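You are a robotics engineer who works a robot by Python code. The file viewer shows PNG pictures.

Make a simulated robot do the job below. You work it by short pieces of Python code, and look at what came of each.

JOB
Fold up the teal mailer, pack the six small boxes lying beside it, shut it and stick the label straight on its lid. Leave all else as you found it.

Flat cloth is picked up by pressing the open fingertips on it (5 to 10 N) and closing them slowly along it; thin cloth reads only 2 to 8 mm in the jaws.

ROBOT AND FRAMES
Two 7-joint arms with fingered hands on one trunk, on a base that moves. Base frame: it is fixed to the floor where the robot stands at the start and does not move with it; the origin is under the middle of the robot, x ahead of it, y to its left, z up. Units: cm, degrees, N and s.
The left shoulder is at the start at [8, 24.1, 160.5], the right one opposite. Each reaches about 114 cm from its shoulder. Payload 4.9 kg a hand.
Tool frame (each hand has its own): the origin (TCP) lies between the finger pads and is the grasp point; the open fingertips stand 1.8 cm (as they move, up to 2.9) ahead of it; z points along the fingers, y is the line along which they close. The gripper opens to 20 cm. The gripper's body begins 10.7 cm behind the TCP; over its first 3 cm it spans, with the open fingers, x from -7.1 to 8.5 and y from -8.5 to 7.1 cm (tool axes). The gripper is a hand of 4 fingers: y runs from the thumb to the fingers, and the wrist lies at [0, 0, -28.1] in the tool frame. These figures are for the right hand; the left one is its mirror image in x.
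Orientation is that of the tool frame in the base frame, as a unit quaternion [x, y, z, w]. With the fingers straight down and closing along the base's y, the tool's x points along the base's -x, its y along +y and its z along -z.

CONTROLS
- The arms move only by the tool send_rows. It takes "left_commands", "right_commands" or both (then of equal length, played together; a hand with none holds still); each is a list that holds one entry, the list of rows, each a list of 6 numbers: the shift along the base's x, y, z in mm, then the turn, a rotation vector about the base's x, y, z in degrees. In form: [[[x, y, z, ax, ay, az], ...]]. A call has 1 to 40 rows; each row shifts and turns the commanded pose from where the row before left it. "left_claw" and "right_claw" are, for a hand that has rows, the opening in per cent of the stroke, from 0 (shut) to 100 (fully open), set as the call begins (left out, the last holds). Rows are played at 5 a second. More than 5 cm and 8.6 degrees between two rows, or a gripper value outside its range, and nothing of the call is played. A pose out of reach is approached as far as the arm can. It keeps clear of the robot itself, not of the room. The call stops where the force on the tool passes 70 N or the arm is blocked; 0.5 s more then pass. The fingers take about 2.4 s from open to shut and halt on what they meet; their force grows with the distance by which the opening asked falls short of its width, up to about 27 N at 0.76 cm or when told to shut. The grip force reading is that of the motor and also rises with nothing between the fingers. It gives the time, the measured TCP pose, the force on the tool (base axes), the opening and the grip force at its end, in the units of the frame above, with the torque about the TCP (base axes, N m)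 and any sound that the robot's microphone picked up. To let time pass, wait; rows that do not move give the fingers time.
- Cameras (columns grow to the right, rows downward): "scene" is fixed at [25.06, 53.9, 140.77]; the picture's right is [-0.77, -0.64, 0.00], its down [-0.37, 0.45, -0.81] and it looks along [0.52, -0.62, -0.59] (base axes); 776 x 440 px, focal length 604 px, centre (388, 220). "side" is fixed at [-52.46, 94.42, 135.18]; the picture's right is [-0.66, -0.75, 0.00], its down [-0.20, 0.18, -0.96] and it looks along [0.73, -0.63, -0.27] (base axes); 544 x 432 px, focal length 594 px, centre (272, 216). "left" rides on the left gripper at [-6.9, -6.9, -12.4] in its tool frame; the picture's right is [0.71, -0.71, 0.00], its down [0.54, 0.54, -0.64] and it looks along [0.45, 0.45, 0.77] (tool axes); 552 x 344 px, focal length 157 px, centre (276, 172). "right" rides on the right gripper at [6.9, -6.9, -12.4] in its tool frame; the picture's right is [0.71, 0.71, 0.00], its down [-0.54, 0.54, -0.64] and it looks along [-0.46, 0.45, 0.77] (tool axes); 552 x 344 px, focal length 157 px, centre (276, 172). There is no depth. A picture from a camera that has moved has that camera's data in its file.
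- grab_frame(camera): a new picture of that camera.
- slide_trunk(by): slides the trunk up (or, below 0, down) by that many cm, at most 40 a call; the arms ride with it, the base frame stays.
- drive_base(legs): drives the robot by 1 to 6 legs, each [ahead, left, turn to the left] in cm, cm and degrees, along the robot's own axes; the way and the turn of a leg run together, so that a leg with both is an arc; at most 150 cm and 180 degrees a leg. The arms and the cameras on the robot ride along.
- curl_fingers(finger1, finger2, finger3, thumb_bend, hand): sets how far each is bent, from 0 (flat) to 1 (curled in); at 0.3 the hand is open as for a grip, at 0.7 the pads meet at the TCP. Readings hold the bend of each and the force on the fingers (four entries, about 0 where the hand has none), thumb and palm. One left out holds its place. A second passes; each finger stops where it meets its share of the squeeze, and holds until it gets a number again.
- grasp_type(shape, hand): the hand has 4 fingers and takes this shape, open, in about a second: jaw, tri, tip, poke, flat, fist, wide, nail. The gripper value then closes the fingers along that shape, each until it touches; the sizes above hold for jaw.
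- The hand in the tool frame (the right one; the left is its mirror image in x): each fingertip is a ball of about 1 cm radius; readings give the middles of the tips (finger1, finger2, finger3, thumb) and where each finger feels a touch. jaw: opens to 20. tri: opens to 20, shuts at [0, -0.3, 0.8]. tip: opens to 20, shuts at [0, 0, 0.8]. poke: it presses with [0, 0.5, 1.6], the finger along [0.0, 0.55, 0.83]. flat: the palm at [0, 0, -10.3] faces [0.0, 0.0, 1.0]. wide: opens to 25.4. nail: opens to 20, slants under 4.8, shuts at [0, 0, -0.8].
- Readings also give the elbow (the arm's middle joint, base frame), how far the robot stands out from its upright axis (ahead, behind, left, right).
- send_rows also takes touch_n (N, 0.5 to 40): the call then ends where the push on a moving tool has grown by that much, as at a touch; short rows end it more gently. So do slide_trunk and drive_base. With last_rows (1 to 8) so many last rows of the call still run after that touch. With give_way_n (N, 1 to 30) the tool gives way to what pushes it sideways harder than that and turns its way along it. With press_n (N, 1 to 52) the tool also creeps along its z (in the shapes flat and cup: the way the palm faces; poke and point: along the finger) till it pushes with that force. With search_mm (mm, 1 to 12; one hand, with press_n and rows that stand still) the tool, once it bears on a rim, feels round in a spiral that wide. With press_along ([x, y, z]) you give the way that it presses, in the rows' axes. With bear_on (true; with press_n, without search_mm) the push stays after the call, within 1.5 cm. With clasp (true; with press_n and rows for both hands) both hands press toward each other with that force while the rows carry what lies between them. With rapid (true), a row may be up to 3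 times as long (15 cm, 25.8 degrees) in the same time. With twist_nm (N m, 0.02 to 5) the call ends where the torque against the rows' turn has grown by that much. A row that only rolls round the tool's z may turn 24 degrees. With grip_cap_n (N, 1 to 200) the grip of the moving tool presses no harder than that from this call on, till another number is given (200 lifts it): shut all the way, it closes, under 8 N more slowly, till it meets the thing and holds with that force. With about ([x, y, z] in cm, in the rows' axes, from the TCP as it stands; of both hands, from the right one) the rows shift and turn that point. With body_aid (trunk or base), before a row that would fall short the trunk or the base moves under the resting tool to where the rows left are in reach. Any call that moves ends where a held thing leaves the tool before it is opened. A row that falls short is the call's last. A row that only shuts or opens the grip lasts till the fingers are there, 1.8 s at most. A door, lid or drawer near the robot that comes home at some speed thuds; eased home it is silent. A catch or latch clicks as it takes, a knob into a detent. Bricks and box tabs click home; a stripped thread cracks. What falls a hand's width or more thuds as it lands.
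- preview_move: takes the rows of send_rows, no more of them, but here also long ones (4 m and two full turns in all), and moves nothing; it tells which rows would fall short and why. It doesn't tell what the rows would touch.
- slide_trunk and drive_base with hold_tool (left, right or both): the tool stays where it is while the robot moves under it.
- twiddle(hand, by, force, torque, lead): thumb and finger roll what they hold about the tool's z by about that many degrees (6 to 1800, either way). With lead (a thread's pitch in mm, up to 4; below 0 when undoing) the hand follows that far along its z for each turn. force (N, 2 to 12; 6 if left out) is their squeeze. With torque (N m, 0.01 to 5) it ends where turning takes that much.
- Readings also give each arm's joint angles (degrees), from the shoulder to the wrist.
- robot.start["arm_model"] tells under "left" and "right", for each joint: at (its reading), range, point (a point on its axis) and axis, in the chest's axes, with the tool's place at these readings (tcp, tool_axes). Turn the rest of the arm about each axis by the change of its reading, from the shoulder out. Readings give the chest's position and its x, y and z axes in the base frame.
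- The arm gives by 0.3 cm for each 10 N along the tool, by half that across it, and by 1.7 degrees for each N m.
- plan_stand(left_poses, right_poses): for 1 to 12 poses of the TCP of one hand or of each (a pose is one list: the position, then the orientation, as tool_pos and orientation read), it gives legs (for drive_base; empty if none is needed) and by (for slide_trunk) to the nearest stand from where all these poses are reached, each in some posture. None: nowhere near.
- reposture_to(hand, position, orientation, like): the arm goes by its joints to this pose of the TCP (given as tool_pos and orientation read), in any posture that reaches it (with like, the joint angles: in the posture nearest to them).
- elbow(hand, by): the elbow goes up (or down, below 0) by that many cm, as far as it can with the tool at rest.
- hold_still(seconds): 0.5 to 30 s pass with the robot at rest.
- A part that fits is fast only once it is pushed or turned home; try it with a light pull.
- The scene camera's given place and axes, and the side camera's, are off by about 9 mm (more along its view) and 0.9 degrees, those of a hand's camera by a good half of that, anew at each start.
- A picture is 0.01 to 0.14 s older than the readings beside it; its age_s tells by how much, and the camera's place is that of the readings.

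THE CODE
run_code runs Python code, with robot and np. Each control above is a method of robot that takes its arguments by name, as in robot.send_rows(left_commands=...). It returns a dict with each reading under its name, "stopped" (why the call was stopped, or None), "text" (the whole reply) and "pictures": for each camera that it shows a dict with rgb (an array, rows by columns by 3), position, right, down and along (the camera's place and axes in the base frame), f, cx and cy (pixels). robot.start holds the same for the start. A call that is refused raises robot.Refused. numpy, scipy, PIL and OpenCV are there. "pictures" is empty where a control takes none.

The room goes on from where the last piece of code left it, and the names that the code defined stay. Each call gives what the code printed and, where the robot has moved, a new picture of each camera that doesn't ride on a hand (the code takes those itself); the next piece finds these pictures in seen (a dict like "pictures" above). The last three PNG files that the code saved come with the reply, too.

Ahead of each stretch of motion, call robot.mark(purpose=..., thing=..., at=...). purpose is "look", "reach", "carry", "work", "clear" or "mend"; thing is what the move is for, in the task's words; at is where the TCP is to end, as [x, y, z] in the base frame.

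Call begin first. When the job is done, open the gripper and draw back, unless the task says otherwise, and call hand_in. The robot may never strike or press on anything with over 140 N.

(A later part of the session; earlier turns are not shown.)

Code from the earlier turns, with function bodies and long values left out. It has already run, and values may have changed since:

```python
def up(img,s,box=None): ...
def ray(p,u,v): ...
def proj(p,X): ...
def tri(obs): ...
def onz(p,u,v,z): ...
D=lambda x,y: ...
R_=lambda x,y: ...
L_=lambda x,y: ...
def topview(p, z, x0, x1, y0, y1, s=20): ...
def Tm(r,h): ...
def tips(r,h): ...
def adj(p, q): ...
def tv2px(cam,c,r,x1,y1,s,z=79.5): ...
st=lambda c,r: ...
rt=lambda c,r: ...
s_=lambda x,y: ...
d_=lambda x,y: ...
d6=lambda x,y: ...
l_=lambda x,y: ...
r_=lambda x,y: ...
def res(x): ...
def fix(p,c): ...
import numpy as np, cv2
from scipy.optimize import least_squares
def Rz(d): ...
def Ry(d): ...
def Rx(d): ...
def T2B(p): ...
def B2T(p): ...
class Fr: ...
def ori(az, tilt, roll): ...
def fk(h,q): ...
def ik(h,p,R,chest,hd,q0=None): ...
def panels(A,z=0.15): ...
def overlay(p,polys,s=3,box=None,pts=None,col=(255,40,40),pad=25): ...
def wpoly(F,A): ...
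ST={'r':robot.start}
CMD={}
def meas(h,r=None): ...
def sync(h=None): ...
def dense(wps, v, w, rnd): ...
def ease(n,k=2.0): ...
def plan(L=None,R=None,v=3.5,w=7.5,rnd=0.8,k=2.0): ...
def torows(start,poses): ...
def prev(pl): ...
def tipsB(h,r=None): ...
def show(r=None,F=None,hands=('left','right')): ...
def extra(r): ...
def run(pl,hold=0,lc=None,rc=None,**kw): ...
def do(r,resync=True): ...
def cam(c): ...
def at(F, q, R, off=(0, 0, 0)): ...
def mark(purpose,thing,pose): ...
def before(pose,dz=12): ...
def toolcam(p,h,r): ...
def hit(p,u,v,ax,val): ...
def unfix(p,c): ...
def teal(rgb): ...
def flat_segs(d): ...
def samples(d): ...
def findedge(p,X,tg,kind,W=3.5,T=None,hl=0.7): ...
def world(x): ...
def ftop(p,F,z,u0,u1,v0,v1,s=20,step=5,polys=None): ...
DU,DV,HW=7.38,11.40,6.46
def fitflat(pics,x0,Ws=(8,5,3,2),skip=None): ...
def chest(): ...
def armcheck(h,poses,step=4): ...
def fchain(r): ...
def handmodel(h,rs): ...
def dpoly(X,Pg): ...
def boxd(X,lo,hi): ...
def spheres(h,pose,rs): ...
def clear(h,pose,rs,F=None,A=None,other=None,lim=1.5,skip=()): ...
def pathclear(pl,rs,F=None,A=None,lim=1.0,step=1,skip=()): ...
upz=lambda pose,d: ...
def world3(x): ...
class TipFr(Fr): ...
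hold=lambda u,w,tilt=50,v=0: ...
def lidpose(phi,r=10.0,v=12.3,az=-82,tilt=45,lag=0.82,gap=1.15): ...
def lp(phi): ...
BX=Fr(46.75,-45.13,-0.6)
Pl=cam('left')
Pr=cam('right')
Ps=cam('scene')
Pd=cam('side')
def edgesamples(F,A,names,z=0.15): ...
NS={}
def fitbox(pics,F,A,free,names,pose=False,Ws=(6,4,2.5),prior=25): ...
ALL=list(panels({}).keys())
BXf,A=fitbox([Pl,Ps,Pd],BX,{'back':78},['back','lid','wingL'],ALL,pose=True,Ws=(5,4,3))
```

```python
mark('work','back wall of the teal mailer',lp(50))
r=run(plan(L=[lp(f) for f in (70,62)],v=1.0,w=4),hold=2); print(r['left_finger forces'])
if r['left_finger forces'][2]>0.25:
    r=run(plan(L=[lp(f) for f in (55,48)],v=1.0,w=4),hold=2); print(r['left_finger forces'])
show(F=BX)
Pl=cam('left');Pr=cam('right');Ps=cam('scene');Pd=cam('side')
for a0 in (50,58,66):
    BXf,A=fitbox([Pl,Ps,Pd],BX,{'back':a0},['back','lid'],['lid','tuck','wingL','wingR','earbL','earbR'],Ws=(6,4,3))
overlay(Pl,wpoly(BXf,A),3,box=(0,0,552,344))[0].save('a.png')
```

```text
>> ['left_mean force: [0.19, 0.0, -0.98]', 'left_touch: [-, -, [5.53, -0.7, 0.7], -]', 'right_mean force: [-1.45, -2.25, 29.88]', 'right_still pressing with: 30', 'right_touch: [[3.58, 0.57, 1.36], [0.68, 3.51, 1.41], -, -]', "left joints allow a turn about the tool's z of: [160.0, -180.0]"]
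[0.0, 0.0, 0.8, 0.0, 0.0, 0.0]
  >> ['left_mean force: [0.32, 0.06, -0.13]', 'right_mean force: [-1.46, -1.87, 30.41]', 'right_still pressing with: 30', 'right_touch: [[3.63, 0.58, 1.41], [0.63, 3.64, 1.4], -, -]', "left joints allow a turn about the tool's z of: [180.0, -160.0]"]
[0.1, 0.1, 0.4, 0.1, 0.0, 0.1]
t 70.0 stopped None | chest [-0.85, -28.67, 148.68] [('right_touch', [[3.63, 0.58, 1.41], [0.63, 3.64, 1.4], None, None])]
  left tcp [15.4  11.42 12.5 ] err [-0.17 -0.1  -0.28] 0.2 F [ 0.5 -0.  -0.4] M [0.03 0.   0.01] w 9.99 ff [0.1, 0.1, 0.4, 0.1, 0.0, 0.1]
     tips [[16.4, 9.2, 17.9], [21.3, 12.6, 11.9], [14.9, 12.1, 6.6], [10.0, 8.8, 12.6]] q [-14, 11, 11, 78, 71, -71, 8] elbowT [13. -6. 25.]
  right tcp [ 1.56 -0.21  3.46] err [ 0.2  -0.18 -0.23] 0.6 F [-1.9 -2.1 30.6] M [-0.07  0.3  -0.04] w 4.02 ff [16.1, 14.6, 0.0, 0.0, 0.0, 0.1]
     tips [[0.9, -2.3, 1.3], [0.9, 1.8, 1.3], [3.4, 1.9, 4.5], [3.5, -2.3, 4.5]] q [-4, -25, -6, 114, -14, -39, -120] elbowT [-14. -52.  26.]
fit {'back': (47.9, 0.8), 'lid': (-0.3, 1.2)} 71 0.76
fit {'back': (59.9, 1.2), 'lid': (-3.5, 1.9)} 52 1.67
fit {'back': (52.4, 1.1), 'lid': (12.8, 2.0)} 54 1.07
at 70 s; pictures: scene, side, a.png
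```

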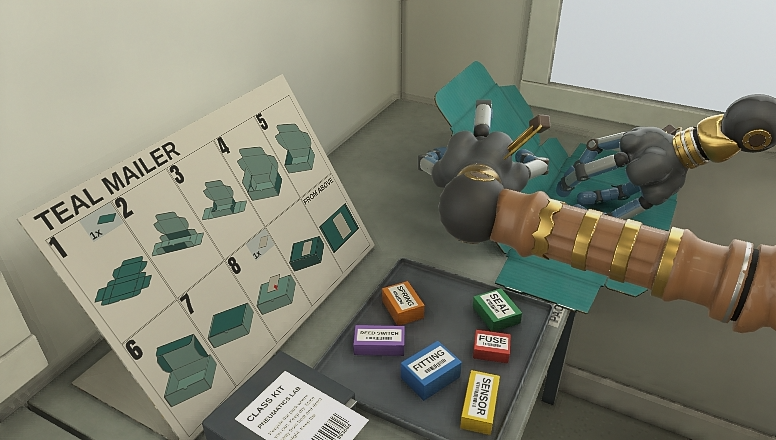

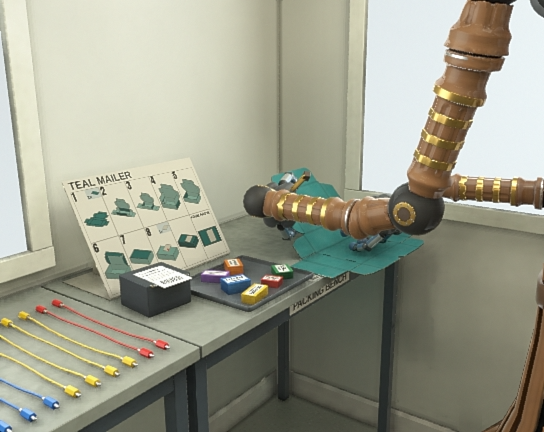

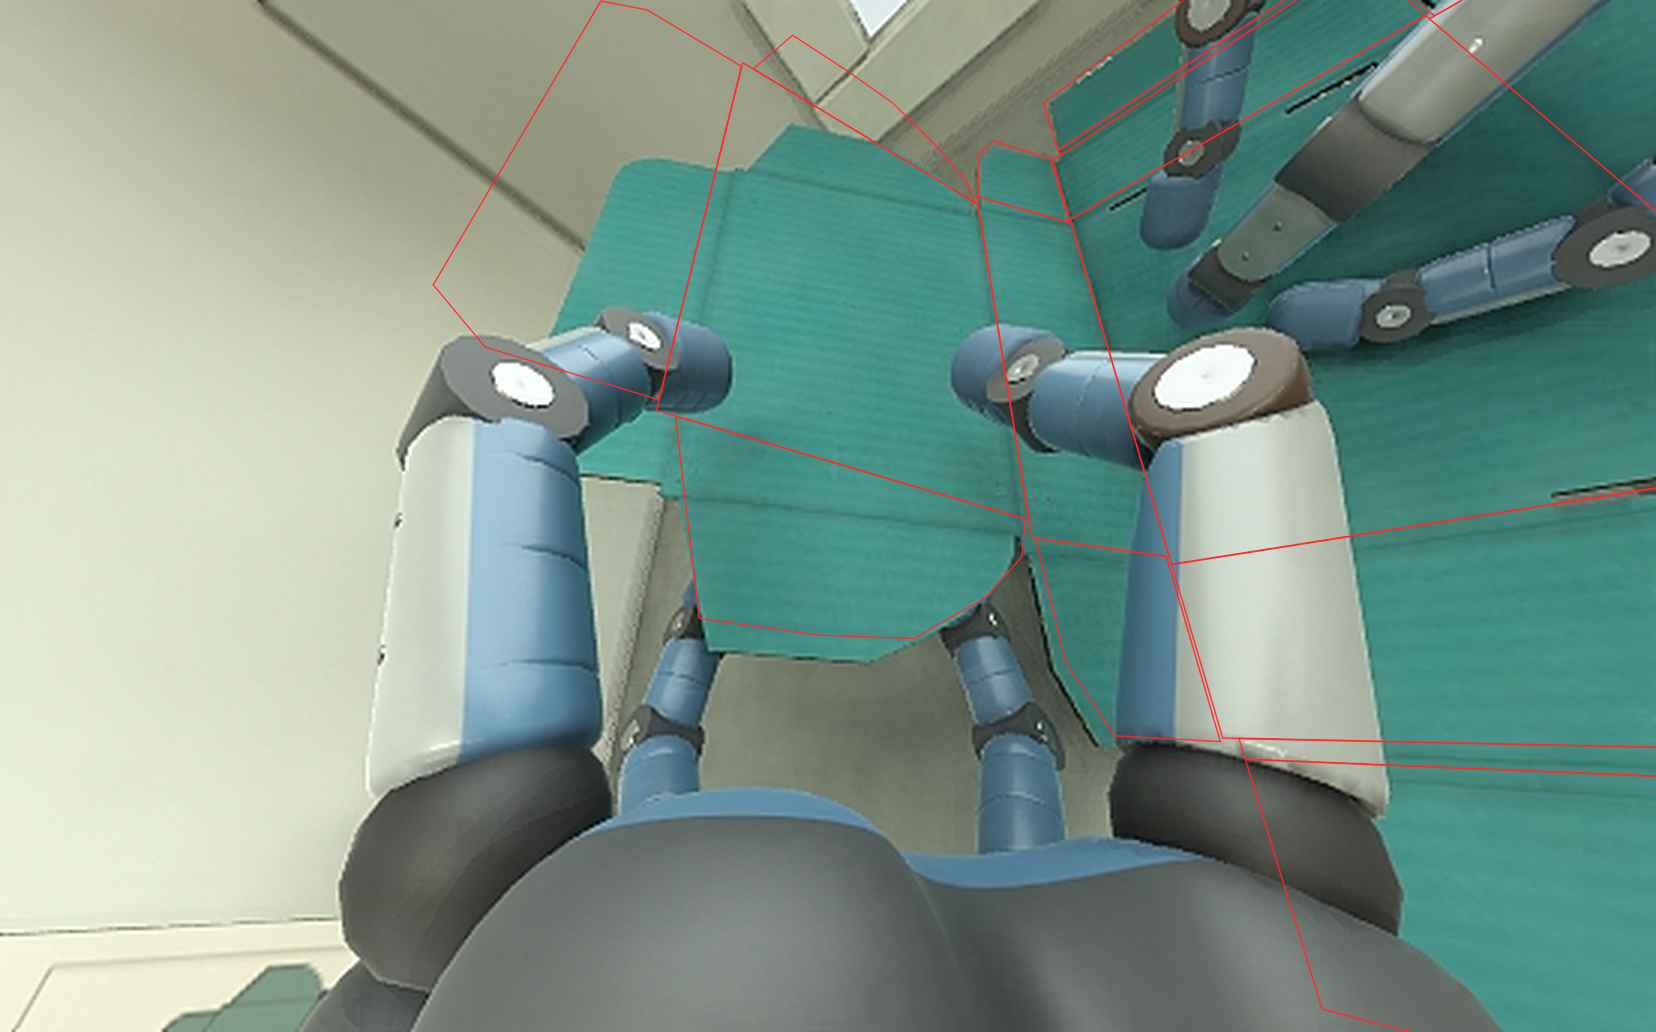

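```python
LT20=np.array([1.5,1.5,0.8])   # lower pair of the left hand (finger2, finger3) at 20 %
holdL=lambda u,v,w,tilt=35,az=-90:at(BX,[u,v,w],ori(az,tilt,-45),LT20)
hl=holdL(1.5,22.5,1.4)
for phi in (60,90,120,150,170): print(phi,clear('left',hl,3,BX,{'back':phi},lim=2,skip=['table','inL']))
FAR=np.array([-3,-3,0.8])
def tuckpose(phi,r=24.6,gap=1.1,tilt=None,v=-2):
    c,s_=np.cos(np.radians(phi)),np.sin(np.radians(phi))
    tilt=np.interp(phi,[40,55,90,130,170],[0,4,24,28,22]) if tilt is None else tilt
    r=np.interp(phi,[40,80],[25.6,24.3]); gap=np.interp(phi,[40,80],[1.7,1.1])
    return at(BX,[DU+r*c+gap*s_,v,0.15+r*s_-gap*c],ori(0,tilt,-45),FAR)
for phi in (38,45,60,75,90,110,130,150,170): print(phi,clear('right',tuckpose(phi),6,BX,{'back':phi},other=(hl,3),lim=2))
armcheck('right',[tuckpose(f) for f in (38,50,60,75,90,110,130,150,170)],1)
pL,RLc=CMD['left']
out1=(pL+BX.R@[0,6.5,0.5],RLc)
plL=plan(L=[out1,holdL(6,25,9,45),holdL(1.5,22.5,5),holdL(1.5,22.5,2.2)],v=2.0,w=6)
pathclear(plL,{'left':6,'right':3},BX,{'back':42},lim=1.0)
```

```text
60 {'tray': (1.2, 'f3mid'), 'items': (0.9, 'f2mid')}
90 {'tray': (1.2, 'f3mid'), 'items': (0.9, 'f2mid')}
120 {'tray': (1.2, 'f3mid'), 'items': (0.9, 'f2mid'), 'earbL': (0.4, 'f1dist')}
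150 {'tray': (1.2, 'f3mid'), 'items': (0.9, 'f2mid'), 'earbL': (0.6, 'f1tip')}
170 {'tray': (1.2, 'f3mid'), 'items': (0.9, 'f2mid'), 'earbL': (2.0, 'f1tip')}
38 {'tuck': (-0.2, 'f3dist')}
45 {'tuck': (-0.2, 'f3dist')}
60 {'tuck': (-0.2, 'f3dist')}
75 {'tuck': (-0.3, 'f3dist')}
90 {'tuck': (-0.1, 'f3mid')}
110 {'tuck': (-0.0, 'f3tip')}
130 {'tuck': (-0.0, 'thtip')}
150 {'tuck': (-0.0, 'f3tip')}
170 {'tuck': (-0.0, 'f3tip')}
r [ 71. -47.  15.] [  -3.   36.   -0.   71.    0. -107. -131.] 0.0 elbow [ 31. -50.  35.] wrist [ 71. -47.  43.]
r [ 67. -47.  19.] [  -4.   31.   -0.   86.   -0. -114. -131.] 0.0 elbow [ 27. -50.  32.] wrist [ 66. -47.  47.]
r [ 63. -47.  21.] [ -27.   28.   30.   98.  -15. -115. -143.] 0.0 elbow [ 23. -43.  31.] wrist [ 60. -47.  49.]
r [ 57. -47.  23.] [ -25.   15.   23.  116.   -7. -115. -136.] 0.0 elbow [ 16. -47.  27.] wrist [ 50. -47.  50.]
r [ 51. -47.  23.] [ -27.    2.   21.  130.   -4. -109. -130.] 0.0 elbow [  7. -51.  24.] wrist [ 40. -47.  49.]
r [ 43. -47.  22.] [ -26.  -12.   15.  141.   -3. -105. -124.] 0.0 elbow [ -3. -55.  24.] wrist [ 30. -47.  47.]
r [ 35. -47.  18.] [ -20.  -27.    5.  145.   -5.  -91. -120.] 0.0 elbow [-15. -58.  27.] wrist [ 22. -47.  43.]
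r [ 29. -47.  12.] [ -17.  -37.    1.  142.   -7.  -82. -118.] 0.0 elbow [-21. -59.  30.] wrist [ 18. -47.  38.]
r [ 26. -47.   5.] [ -18.  -41.   -0.  134.   -7.  -73. -115.] 0.0 elbow [-24. -60.  32.] wrist [ 16. -47.  31.]
r [ 26. -47.   5.] [ -18.  -41.   -0.  134.   -7.  -73. -115.] 0.0 elbow [-24. -60.  32.] wrist [ 16. -47.  31.]
0 l {'wingL': (-1.1, 'f3dist')}
1 l {'wingL': (-1.1, 'f3tip')}
2 l {'wingL': (-0.3, 'f2tip')}
16 l {'table': (0.7, 'f2tip'), 'tray': (1.0, 'f2dist'), 'items': (0.7, 'f2mid'), 'inL': (0.5, 'f2tip')}
17 l {'table': (-0.1, 'f2tip'), 'tray': (0.4, 'f2mid'), 'items': (0.1, 'f2mid'), 'inL': (-0.3, 'f2tip')}
at 70 s; pictures: none, as the robot has not moved
```

```python
mark('clear','lid of the teal mailer',out1)
r=run(plan(L=[(pL+BX.R@[0.8,2.0,-0.8],RLc),(pL+BX.R@[0.8,6.5,-0.8],RLc)],v=1.5))
sync('right'); pR,RRc=CMD['right']
r=run(plan(R=[(pR+[0,0,2.0],RRc)],v=1.0))
mark('reach','teal mailer',hl)
r=do(robot.slide_trunk(by=10)); show(F=BX)
Pl=cam('left');Pr=cam('right');Ps=cam('scene');Pd=cam('side')
BXf,A=fitbox([Pl,Ps,Pd],BX,{'back':38},['back'],ALL,pose=True,Ws=(6,4,3))
overlay(Pl,wpoly(BXf,A),3,box=(0,0,552,344))[0].save('a.png')
overlay(Pd,wpoly(BXf,A),6)[0].save('b.png')
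```

```text
>> ['right_still pressing with: 30', 'right_touch: [[3.68, 0.62, 1.42], [0.63, 3.73, 1.36], -, -]', "left joints allow a turn about the tool's z of: [170.0, -170.0]"]
  >> ['right_touch: [[4.84, 0.84, 1.68], [0.67, 4.93, 1.75], -, -]', "right joints allow a turn about the tool's z of: [30.0, -130.0]"]
t 75.0 stopped None | chest [-0.5, -28.52, 158.66] []
  left tcp [16.46 17.92 21.59] err [0. 0. 0.] 0.0 F [-0.1  0.9 -0.1] M [-0.02 -0.03  0.  ] w 9.98 ff [0.0, 0.0, 0.1, 0.0, 0.1, 0.0]
     tips [[17.5, 15.7, 27.0], [22.3, 19.1, 21.0], [15.9, 18.6, 15.6], [11.1, 15.3, 21.7]] q [-9, 12, 14, 76, 71, -78, 5] elbowT [15. -5. 36.]
  right tcp [ 1.54 -0.12 14.25] err [0. 0. 0.] 0.0 F [-0.6  0.3 -0.9] M [-0.02 -0.01 -0.01] w 4.03 ff [0.0, 0.1, 0.0, 0.0, 0.0, 0.0]
     tips [[0.8, -2.3, 12.1], [0.8, 1.9, 12.1], [3.4, 2.0, 15.2], [3.5, -2.2, 15.3]] q [-4, -26, -6, 115, -14, -40, -120] elbowT [-14. -52.  37.]
fit {'back': (41.1, 0.3), 'a': (46.8, 0.0), 'b': (-44.9, 0.1), 'h': (-0.9, 0.2)} 146 0.62
at 75 s; pictures: scene, side, a.png, b.png
```

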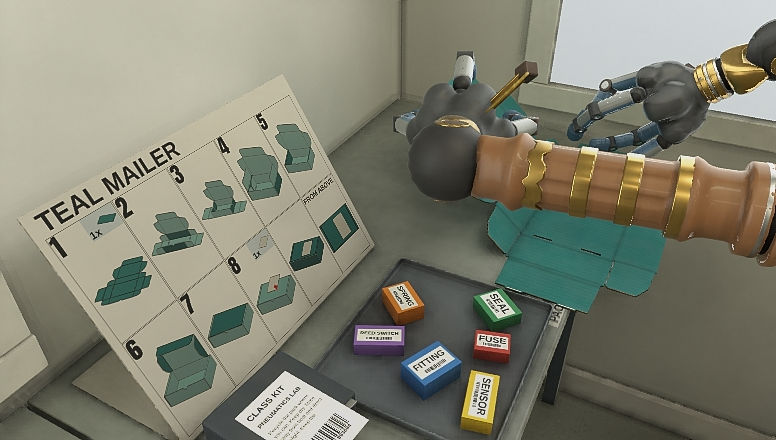

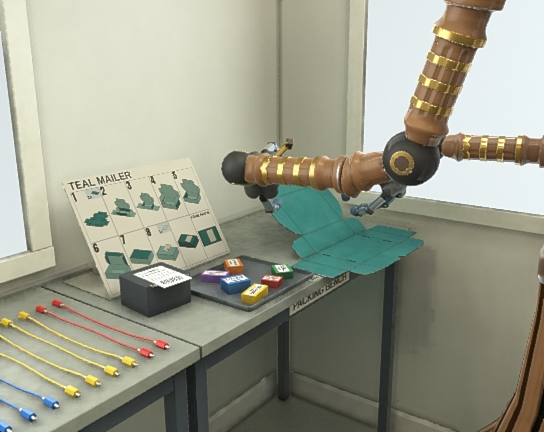

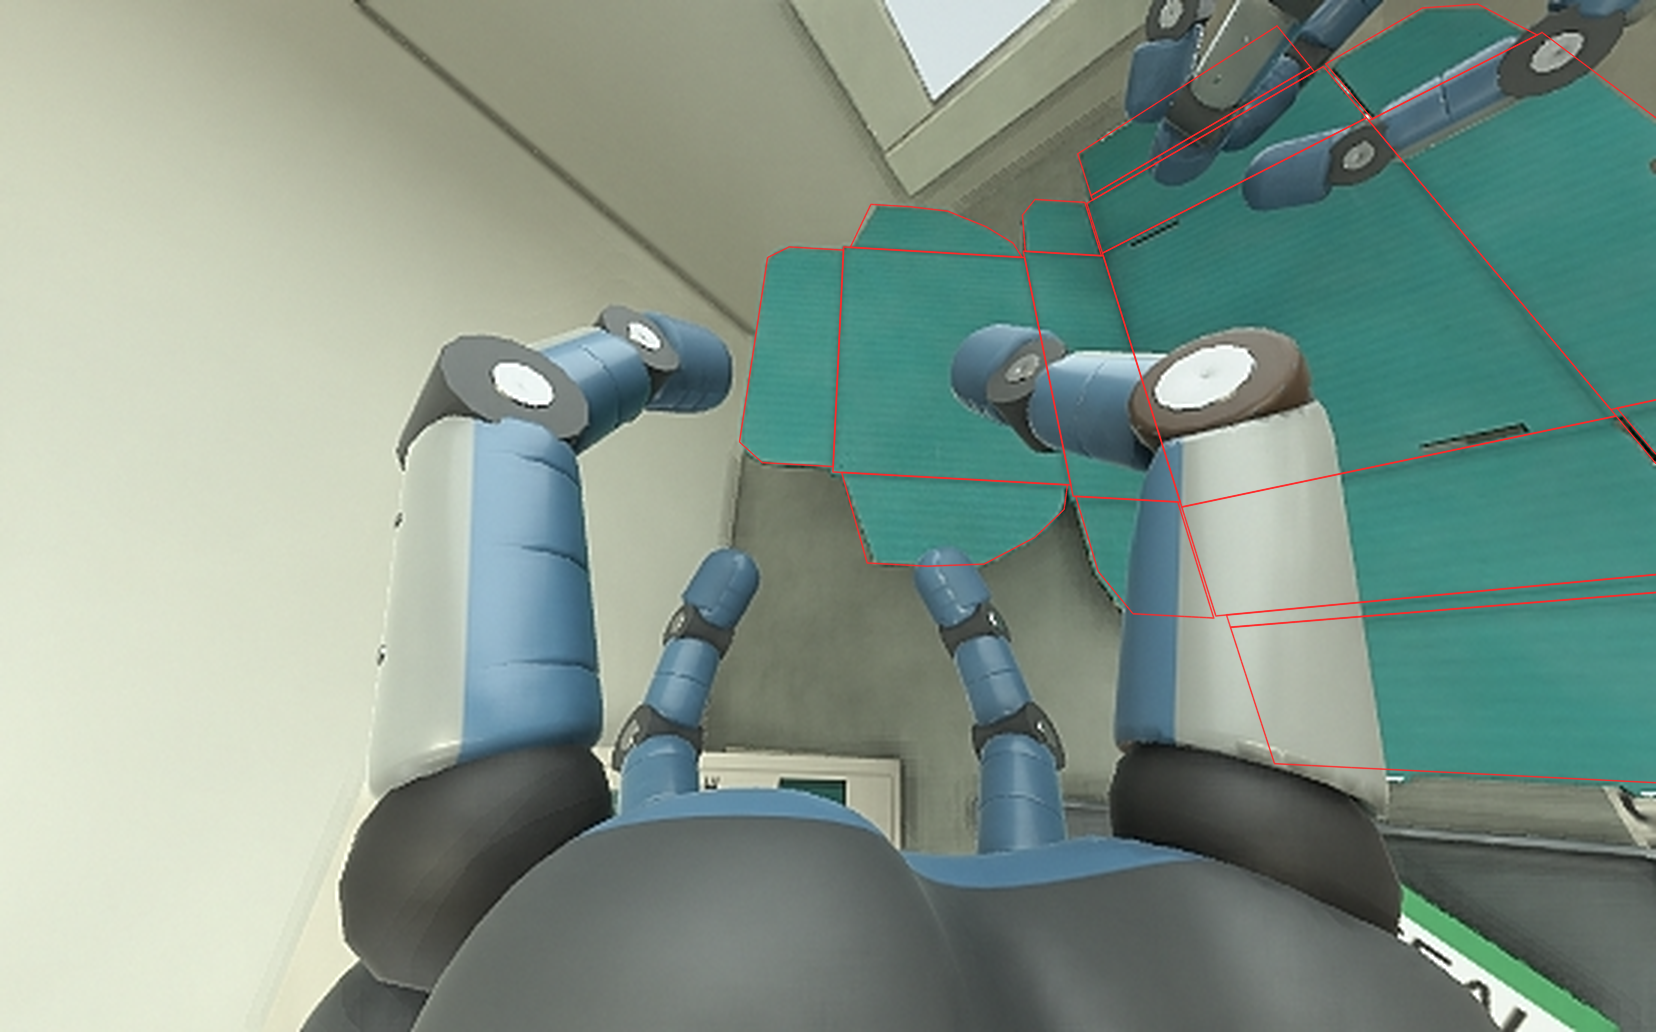

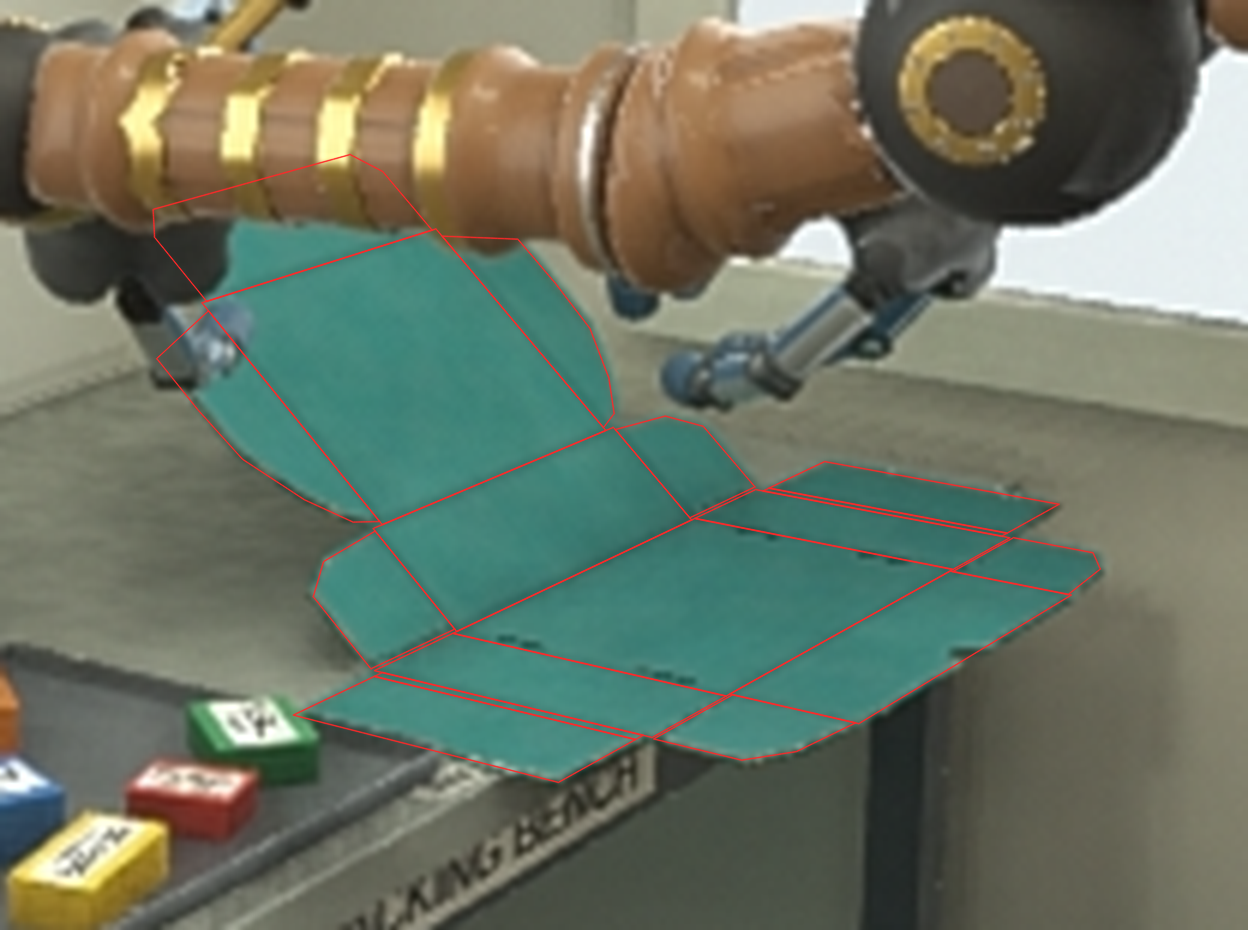

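```python
BX=Fr(46.8,-45.0,-0.8)
hl=holdL(1.5,22.5,1.4)
V0=ori(0,0,-45)
pl=plan(L=[holdL(6,24,13,50),holdL(1.5,22.5,6),holdL(1.5,22.5,2.6)],
        R=[at(BX,[16,-2,22],ori(0,22,-45),FAR),at(BX,[30.3,-2,21.5],V0,FAR),at(BX,[30.3,-2,15.9],V0,FAR)],v=2.6,w=6)
pathclear(pl,{'left':4,'right':6},BX,{'back':41},lim=1.0); prev(pl)
mark('reach','lid of the teal mailer',tuckpose(41))
r=run(pl,lc=20,rc=50,hold=1); show(F=BX)
```

```text
14 l {'inL': (0.9, 'f2tip')}
preview 15 rows: every row is in reach
left fingertips at the last pose, as now bent (base frame): [[57.2, -16.2, 86.5], [55.9, -9.4, 81.7], [47.6, -11.1, 81.6], [49.0, -17.9, 86.5]]
right fingertips at the last pose, as now bent (base frame): [[79.3, -33.8, 95.8], [78.5, -29.6, 95.8], [82.6, -28.9, 95.8], [83.4, -32.9, 95.8]]
  >> ["left joints allow a turn about the tool's z of: [220.0, -120.0]", "right joints allow a turn about the tool's z of: [330.0, -50.0]"]
t 79.2 stopped None | chest [-0.26, -28.48, 158.56] []
  left tcp [ 1.37 21.25  4.79] err [-0.13  0.03  0.32] 0.4 F [-0.8 -0.1 -0.8] M [ 0.01  0.01 -0.02] w 3.99 ff [0.0, 0.0, 0.0, 0.1, 0.0, 0.0]
     tips [[3.5, 19.1, 5.3], [3.5, 22.6, 2.9], [-0.7, 22.5, 3.0], [-0.8, 19.1, 5.3]] q [-12, 3, 7, 85, 34, -86, 47] elbowT [ 7. -4. 34.]
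  right tcp [25.8  -1.87 16.64] err [-0.25  0.13 -0.06] 0.1 F [ 0.7  0.7 -0.4] M [0.02 0.01 0.01] w 10.05 ff [0.0, 0.0, 0.1, 0.0, 0.0, 0.0]
     tips [[21.5, -6.1, 15.9], [21.6, 2.3, 15.9], [30.0, 2.4, 15.8], [30.1, -6.1, 15.8]] q [-2, 36, -3, 60, 2, -96, -130] elbowT [ 31. -50.  45.]
at 79 s; pictures: scene, side
```

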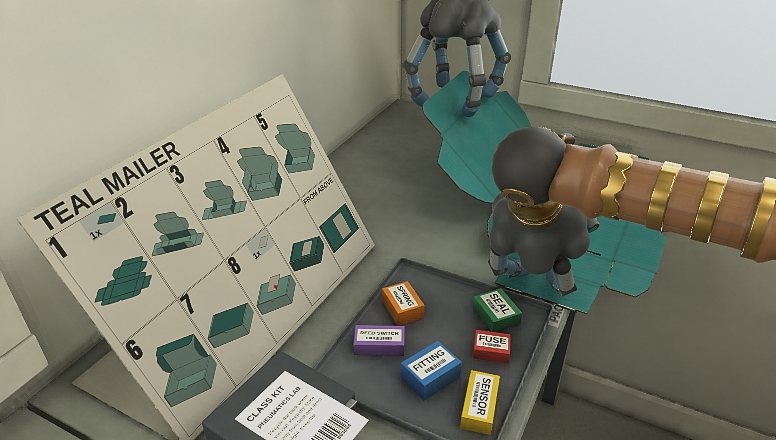

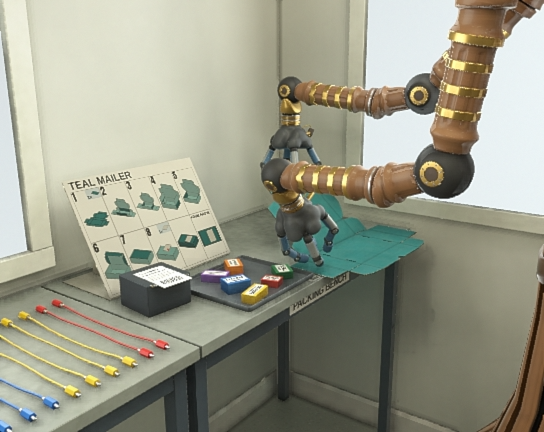

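```python
sync()
mark('work','teal mailer',hl)
r=run(plan(L=[holdL(1.5,22.5,1.7)],v=0.6))
r=run({'left':[CMD['left']]*7},press_n=20,press_along=[0,0,-1],bear_on=True); show(F=BX,hands=['left'])
mark('work','back wall of the teal mailer',tuckpose(130))
pl=plan(R=[tuckpose(f) for f in (42,48,55,65,75,85,95,105,118,130)],v=2.0,w=4); prev(pl)
r=run(pl,hold=2); show(F=BX)
Pl=cam('left');Pr=cam('right');Ps=cam('scene');Pd=cam('side')
overlay(Pl,wpoly(BX,{'back':128,'lid':3}),3,box=(0,0,552,344))[0].save('a.png')
```

```text
>> ["left joints allow a turn about the tool's z of: [210.0, -120.0]"]
  >> ['left_mean force: [-2.87, 2.65, 15.52]', 'left_still pressing with: 20', 'left_touch: [-, [0.55, 3.15, 1.42], [3.02, 0.29, 1.55], -]', 'right_mean force: [0.11, -0.12, 0.13]', "left joints allow a turn about the tool's z of: [210.0, -130.0]"]
t 82.4 stopped None | chest [-0.63, -28.62, 158.61] [('left_touch', [None, [0.55, 3.15, 1.42], [3.02, 0.29, 1.55], None])]
  left tcp [ 1.66 21.27  3.03] err [ 0.16  0.05 -0.54] 0.4 F [-5.2  1.4 25. ] M [0.32 0.14 0.03] w 4.0 ff [0.0, 11.2, 13.5, 0.0, 0.0, 0.0]
     tips [[3.7, 19.1, 3.6], [3.6, 22.4, 1.4], [-0.4, 22.3, 1.5], [-0.5, 19.1, 3.6]] q [-12, 4, 7, 80, 34, -83, 45] elbowT [ 8. -5. 34.]
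preview 22 rows: every row is in reach
right fingertips at the last pose, as now bent (base frame): [[41.9, -43.5, 95.4], [40.3, -35.2, 95.4], [47.6, -33.7, 99.4], [49.2, -42.1, 99.4]]
  >> ['left_mean force: [-1.83, -1.33, 20.18]', 'left_still pressing with: 20', 'left_touch: [-, [0.52, 2.97, 2.03], [2.81, 0.57, 1.93], -]', 'right_mean force: [0.43, 0.23, 0.65]', 'right_touch: [-, -, -, [0.55, -5.38, 0.96]]', "right joints allow a turn about the tool's z of: [30.0, -120.0]"]
t 88.4 stopped None | chest [-0.85, -28.82, 158.55] [('left_touch', [None, [0.52, 2.97, 2.03], [2.81, 0.57, 1.93], None]), ('right_touch', [None, None, None, [0.55, -5.38, 0.96]])]
  left tcp [ 1.65 21.14  3.12] err [ 0.15 -0.08 -0.45] 0.3 F [-3.1 -0.3 20.6] M [ 0.14  0.1  -0.01] w 4.01 ff [0.1, 9.4, 11.6, 0.0, 0.1, 0.1]
     tips [[3.7, 19.0, 3.7], [3.9, 22.5, 1.2], [-0.4, 22.4, 1.3], [-0.5, 19.0, 3.7]] q [-12, 4, 7, 80, 35, -83, 44] elbowT [ 8. -5. 34.]
  right tcp [-11.3  -2.3  18.1] err [ 0.22 -0.3  -0.09] 0.2 F [ 0.5 -0.1  0.7] M [ 0.01 -0.03  0.01] w 10.11 ff [0.0, 0.1, 0.3, 0.0, 0.3, 0.1]
     tips [[-14.7, -6.5, 15.4], [-14.7, 1.9, 15.5], [-7.2, 1.8, 19.4], [-7.2, -6.5, 19.4]] q [-4, -32, -5, 133, -7, -74, -126] elbowT [-19. -53.  38.]
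at 88 s; pictures: scene, side, a.png
```

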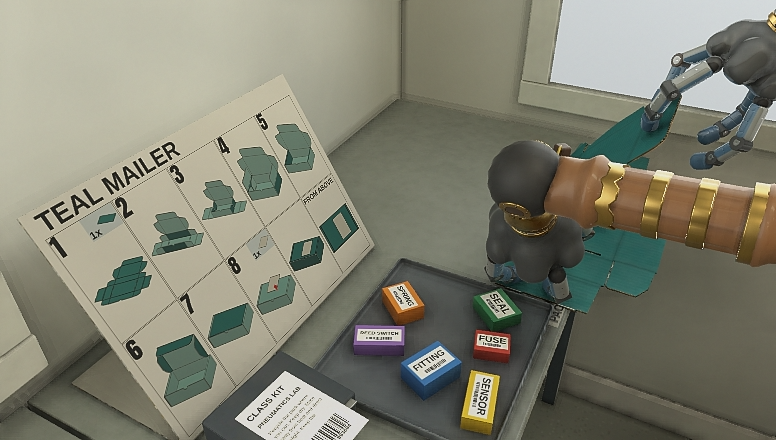

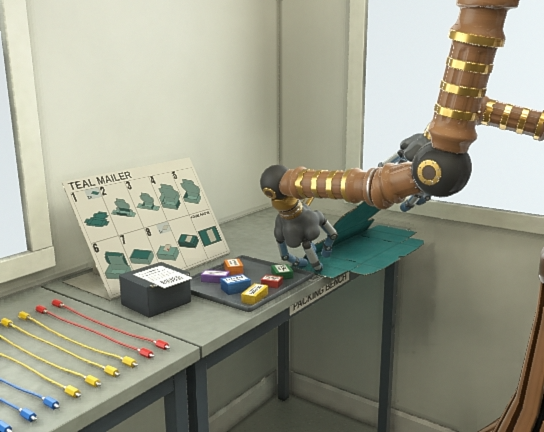

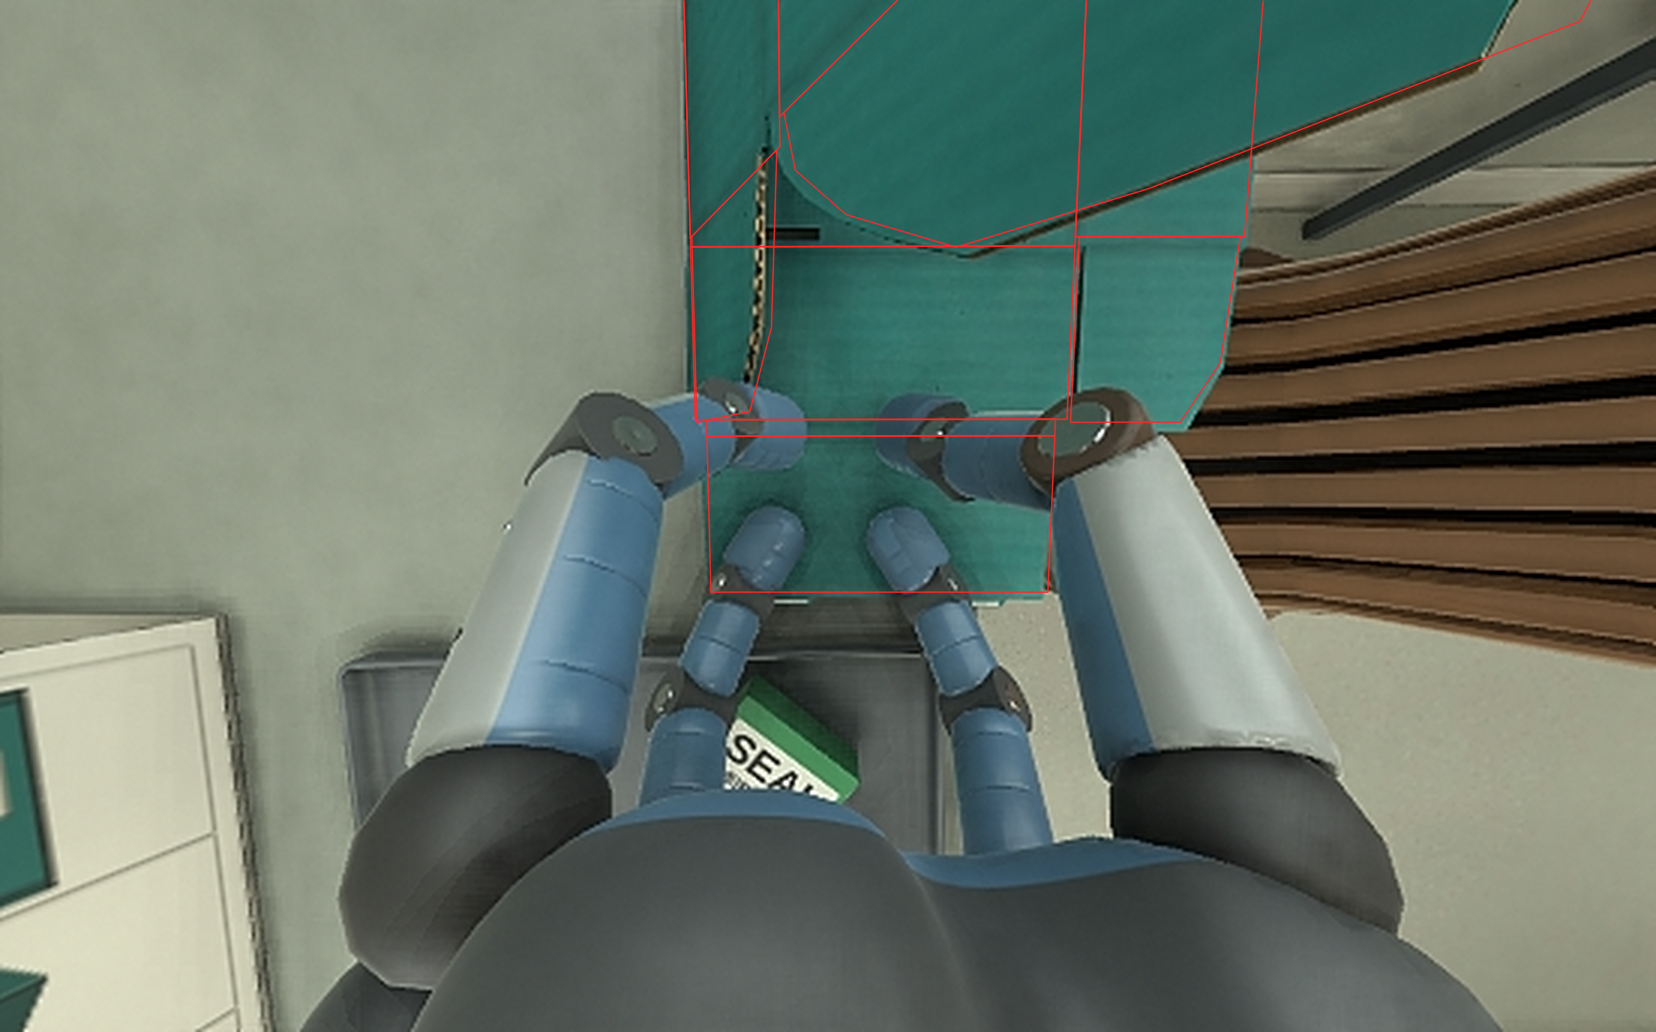

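```python
mark('work','back wall of the teal mailer',tuckpose(144))
r=run(plan(R=[tuckpose(f) for f in (137,144)],v=2.0,w=4),hold=2); print(r['right_finger forces'])
Pl=cam('left'); overlay(Pl,wpoly(BX,{'back':140,'lid':4}),3,box=(0,0,552,344))[0].save('c.png')
r=run(plan(R=[tuckpose(f) for f in (132,120,108,96,88,80)],v=2.4,w=4),hold=2); show(F=BX,hands=['right'])
Pl=cam('left');Pr=cam('right');Ps=cam('scene');Pd=cam('side')
for a0 in (80,88):
    BXf,A=fitbox([Ps,Pd],BX,{'back':a0},['back'],['lid','tuck','wingL','wingR'],Ws=(6,4,3))
overlay(Pl,wpoly(BXf,A),3,box=(0,0,552,344))[0].save('a.png')
overlay(Ps,wpoly(BXf,A),4)[0].save('b.png')
```

```text
>> ['left_mean force: [-0.83, -0.79, 20.49]', 'left_still pressing with: 20', 'left_touch: [[-3.82, -0.01, 1.3], [0.49, 2.83, 2.0], [2.81, 0.47, 1.93], -]', 'right_mean force: [0.52, 0.53, 0.65]', 'right_touch: [-, -, [-5.89, 0.7, 1.82], -]', "right joints allow a turn about the tool's z of: [30.0, -130.0]"]
[0.0, 0.0, 0.7, 0.0, 0.3, 0.0]
  >> ['left_mean force: [-0.27, -1.04, 20.15]', 'left_still pressing with: 20', 'left_touch: [-, [0.45, 2.95, 2.0], [2.8, 0.53, 2.06], -]', 'right_mean force: [0.05, 0.16, -0.14]', "right joints allow a turn about the tool's z of: [300.0, -40.0]"]
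t 93.8 stopped None | chest [-0.64, -28.64, 158.65] [('left_touch', [None, [0.45, 2.95, 2.0], [2.8, 0.53, 2.06], None])]
  right tcp [ 8.56 -2.21 23.33] err [ 0.16 -0.21  0.01] 0.4 F [0.1 0.7 1. ] M [-0.03  0.03 -0.02] w 10.04 ff [0.0, 0.0, 0.0, 0.1, 0.1, 0.0]
     tips [[4.7, -6.4, 21.2], [4.8, 2.0, 21.3], [12.9, 2.0, 23.9], [12.9, -6.4, 24.0]] q [-4, 3, -1, 115, -2, -100, -129] elbowT [  8. -51.  35.]
fit {'back': (81.8, 0.1)} 39 0.49
fit {'back': (86.4, 0.3)} 23 0.83
at 94 s; pictures: scene, side, c.png, a.png, b.png
```

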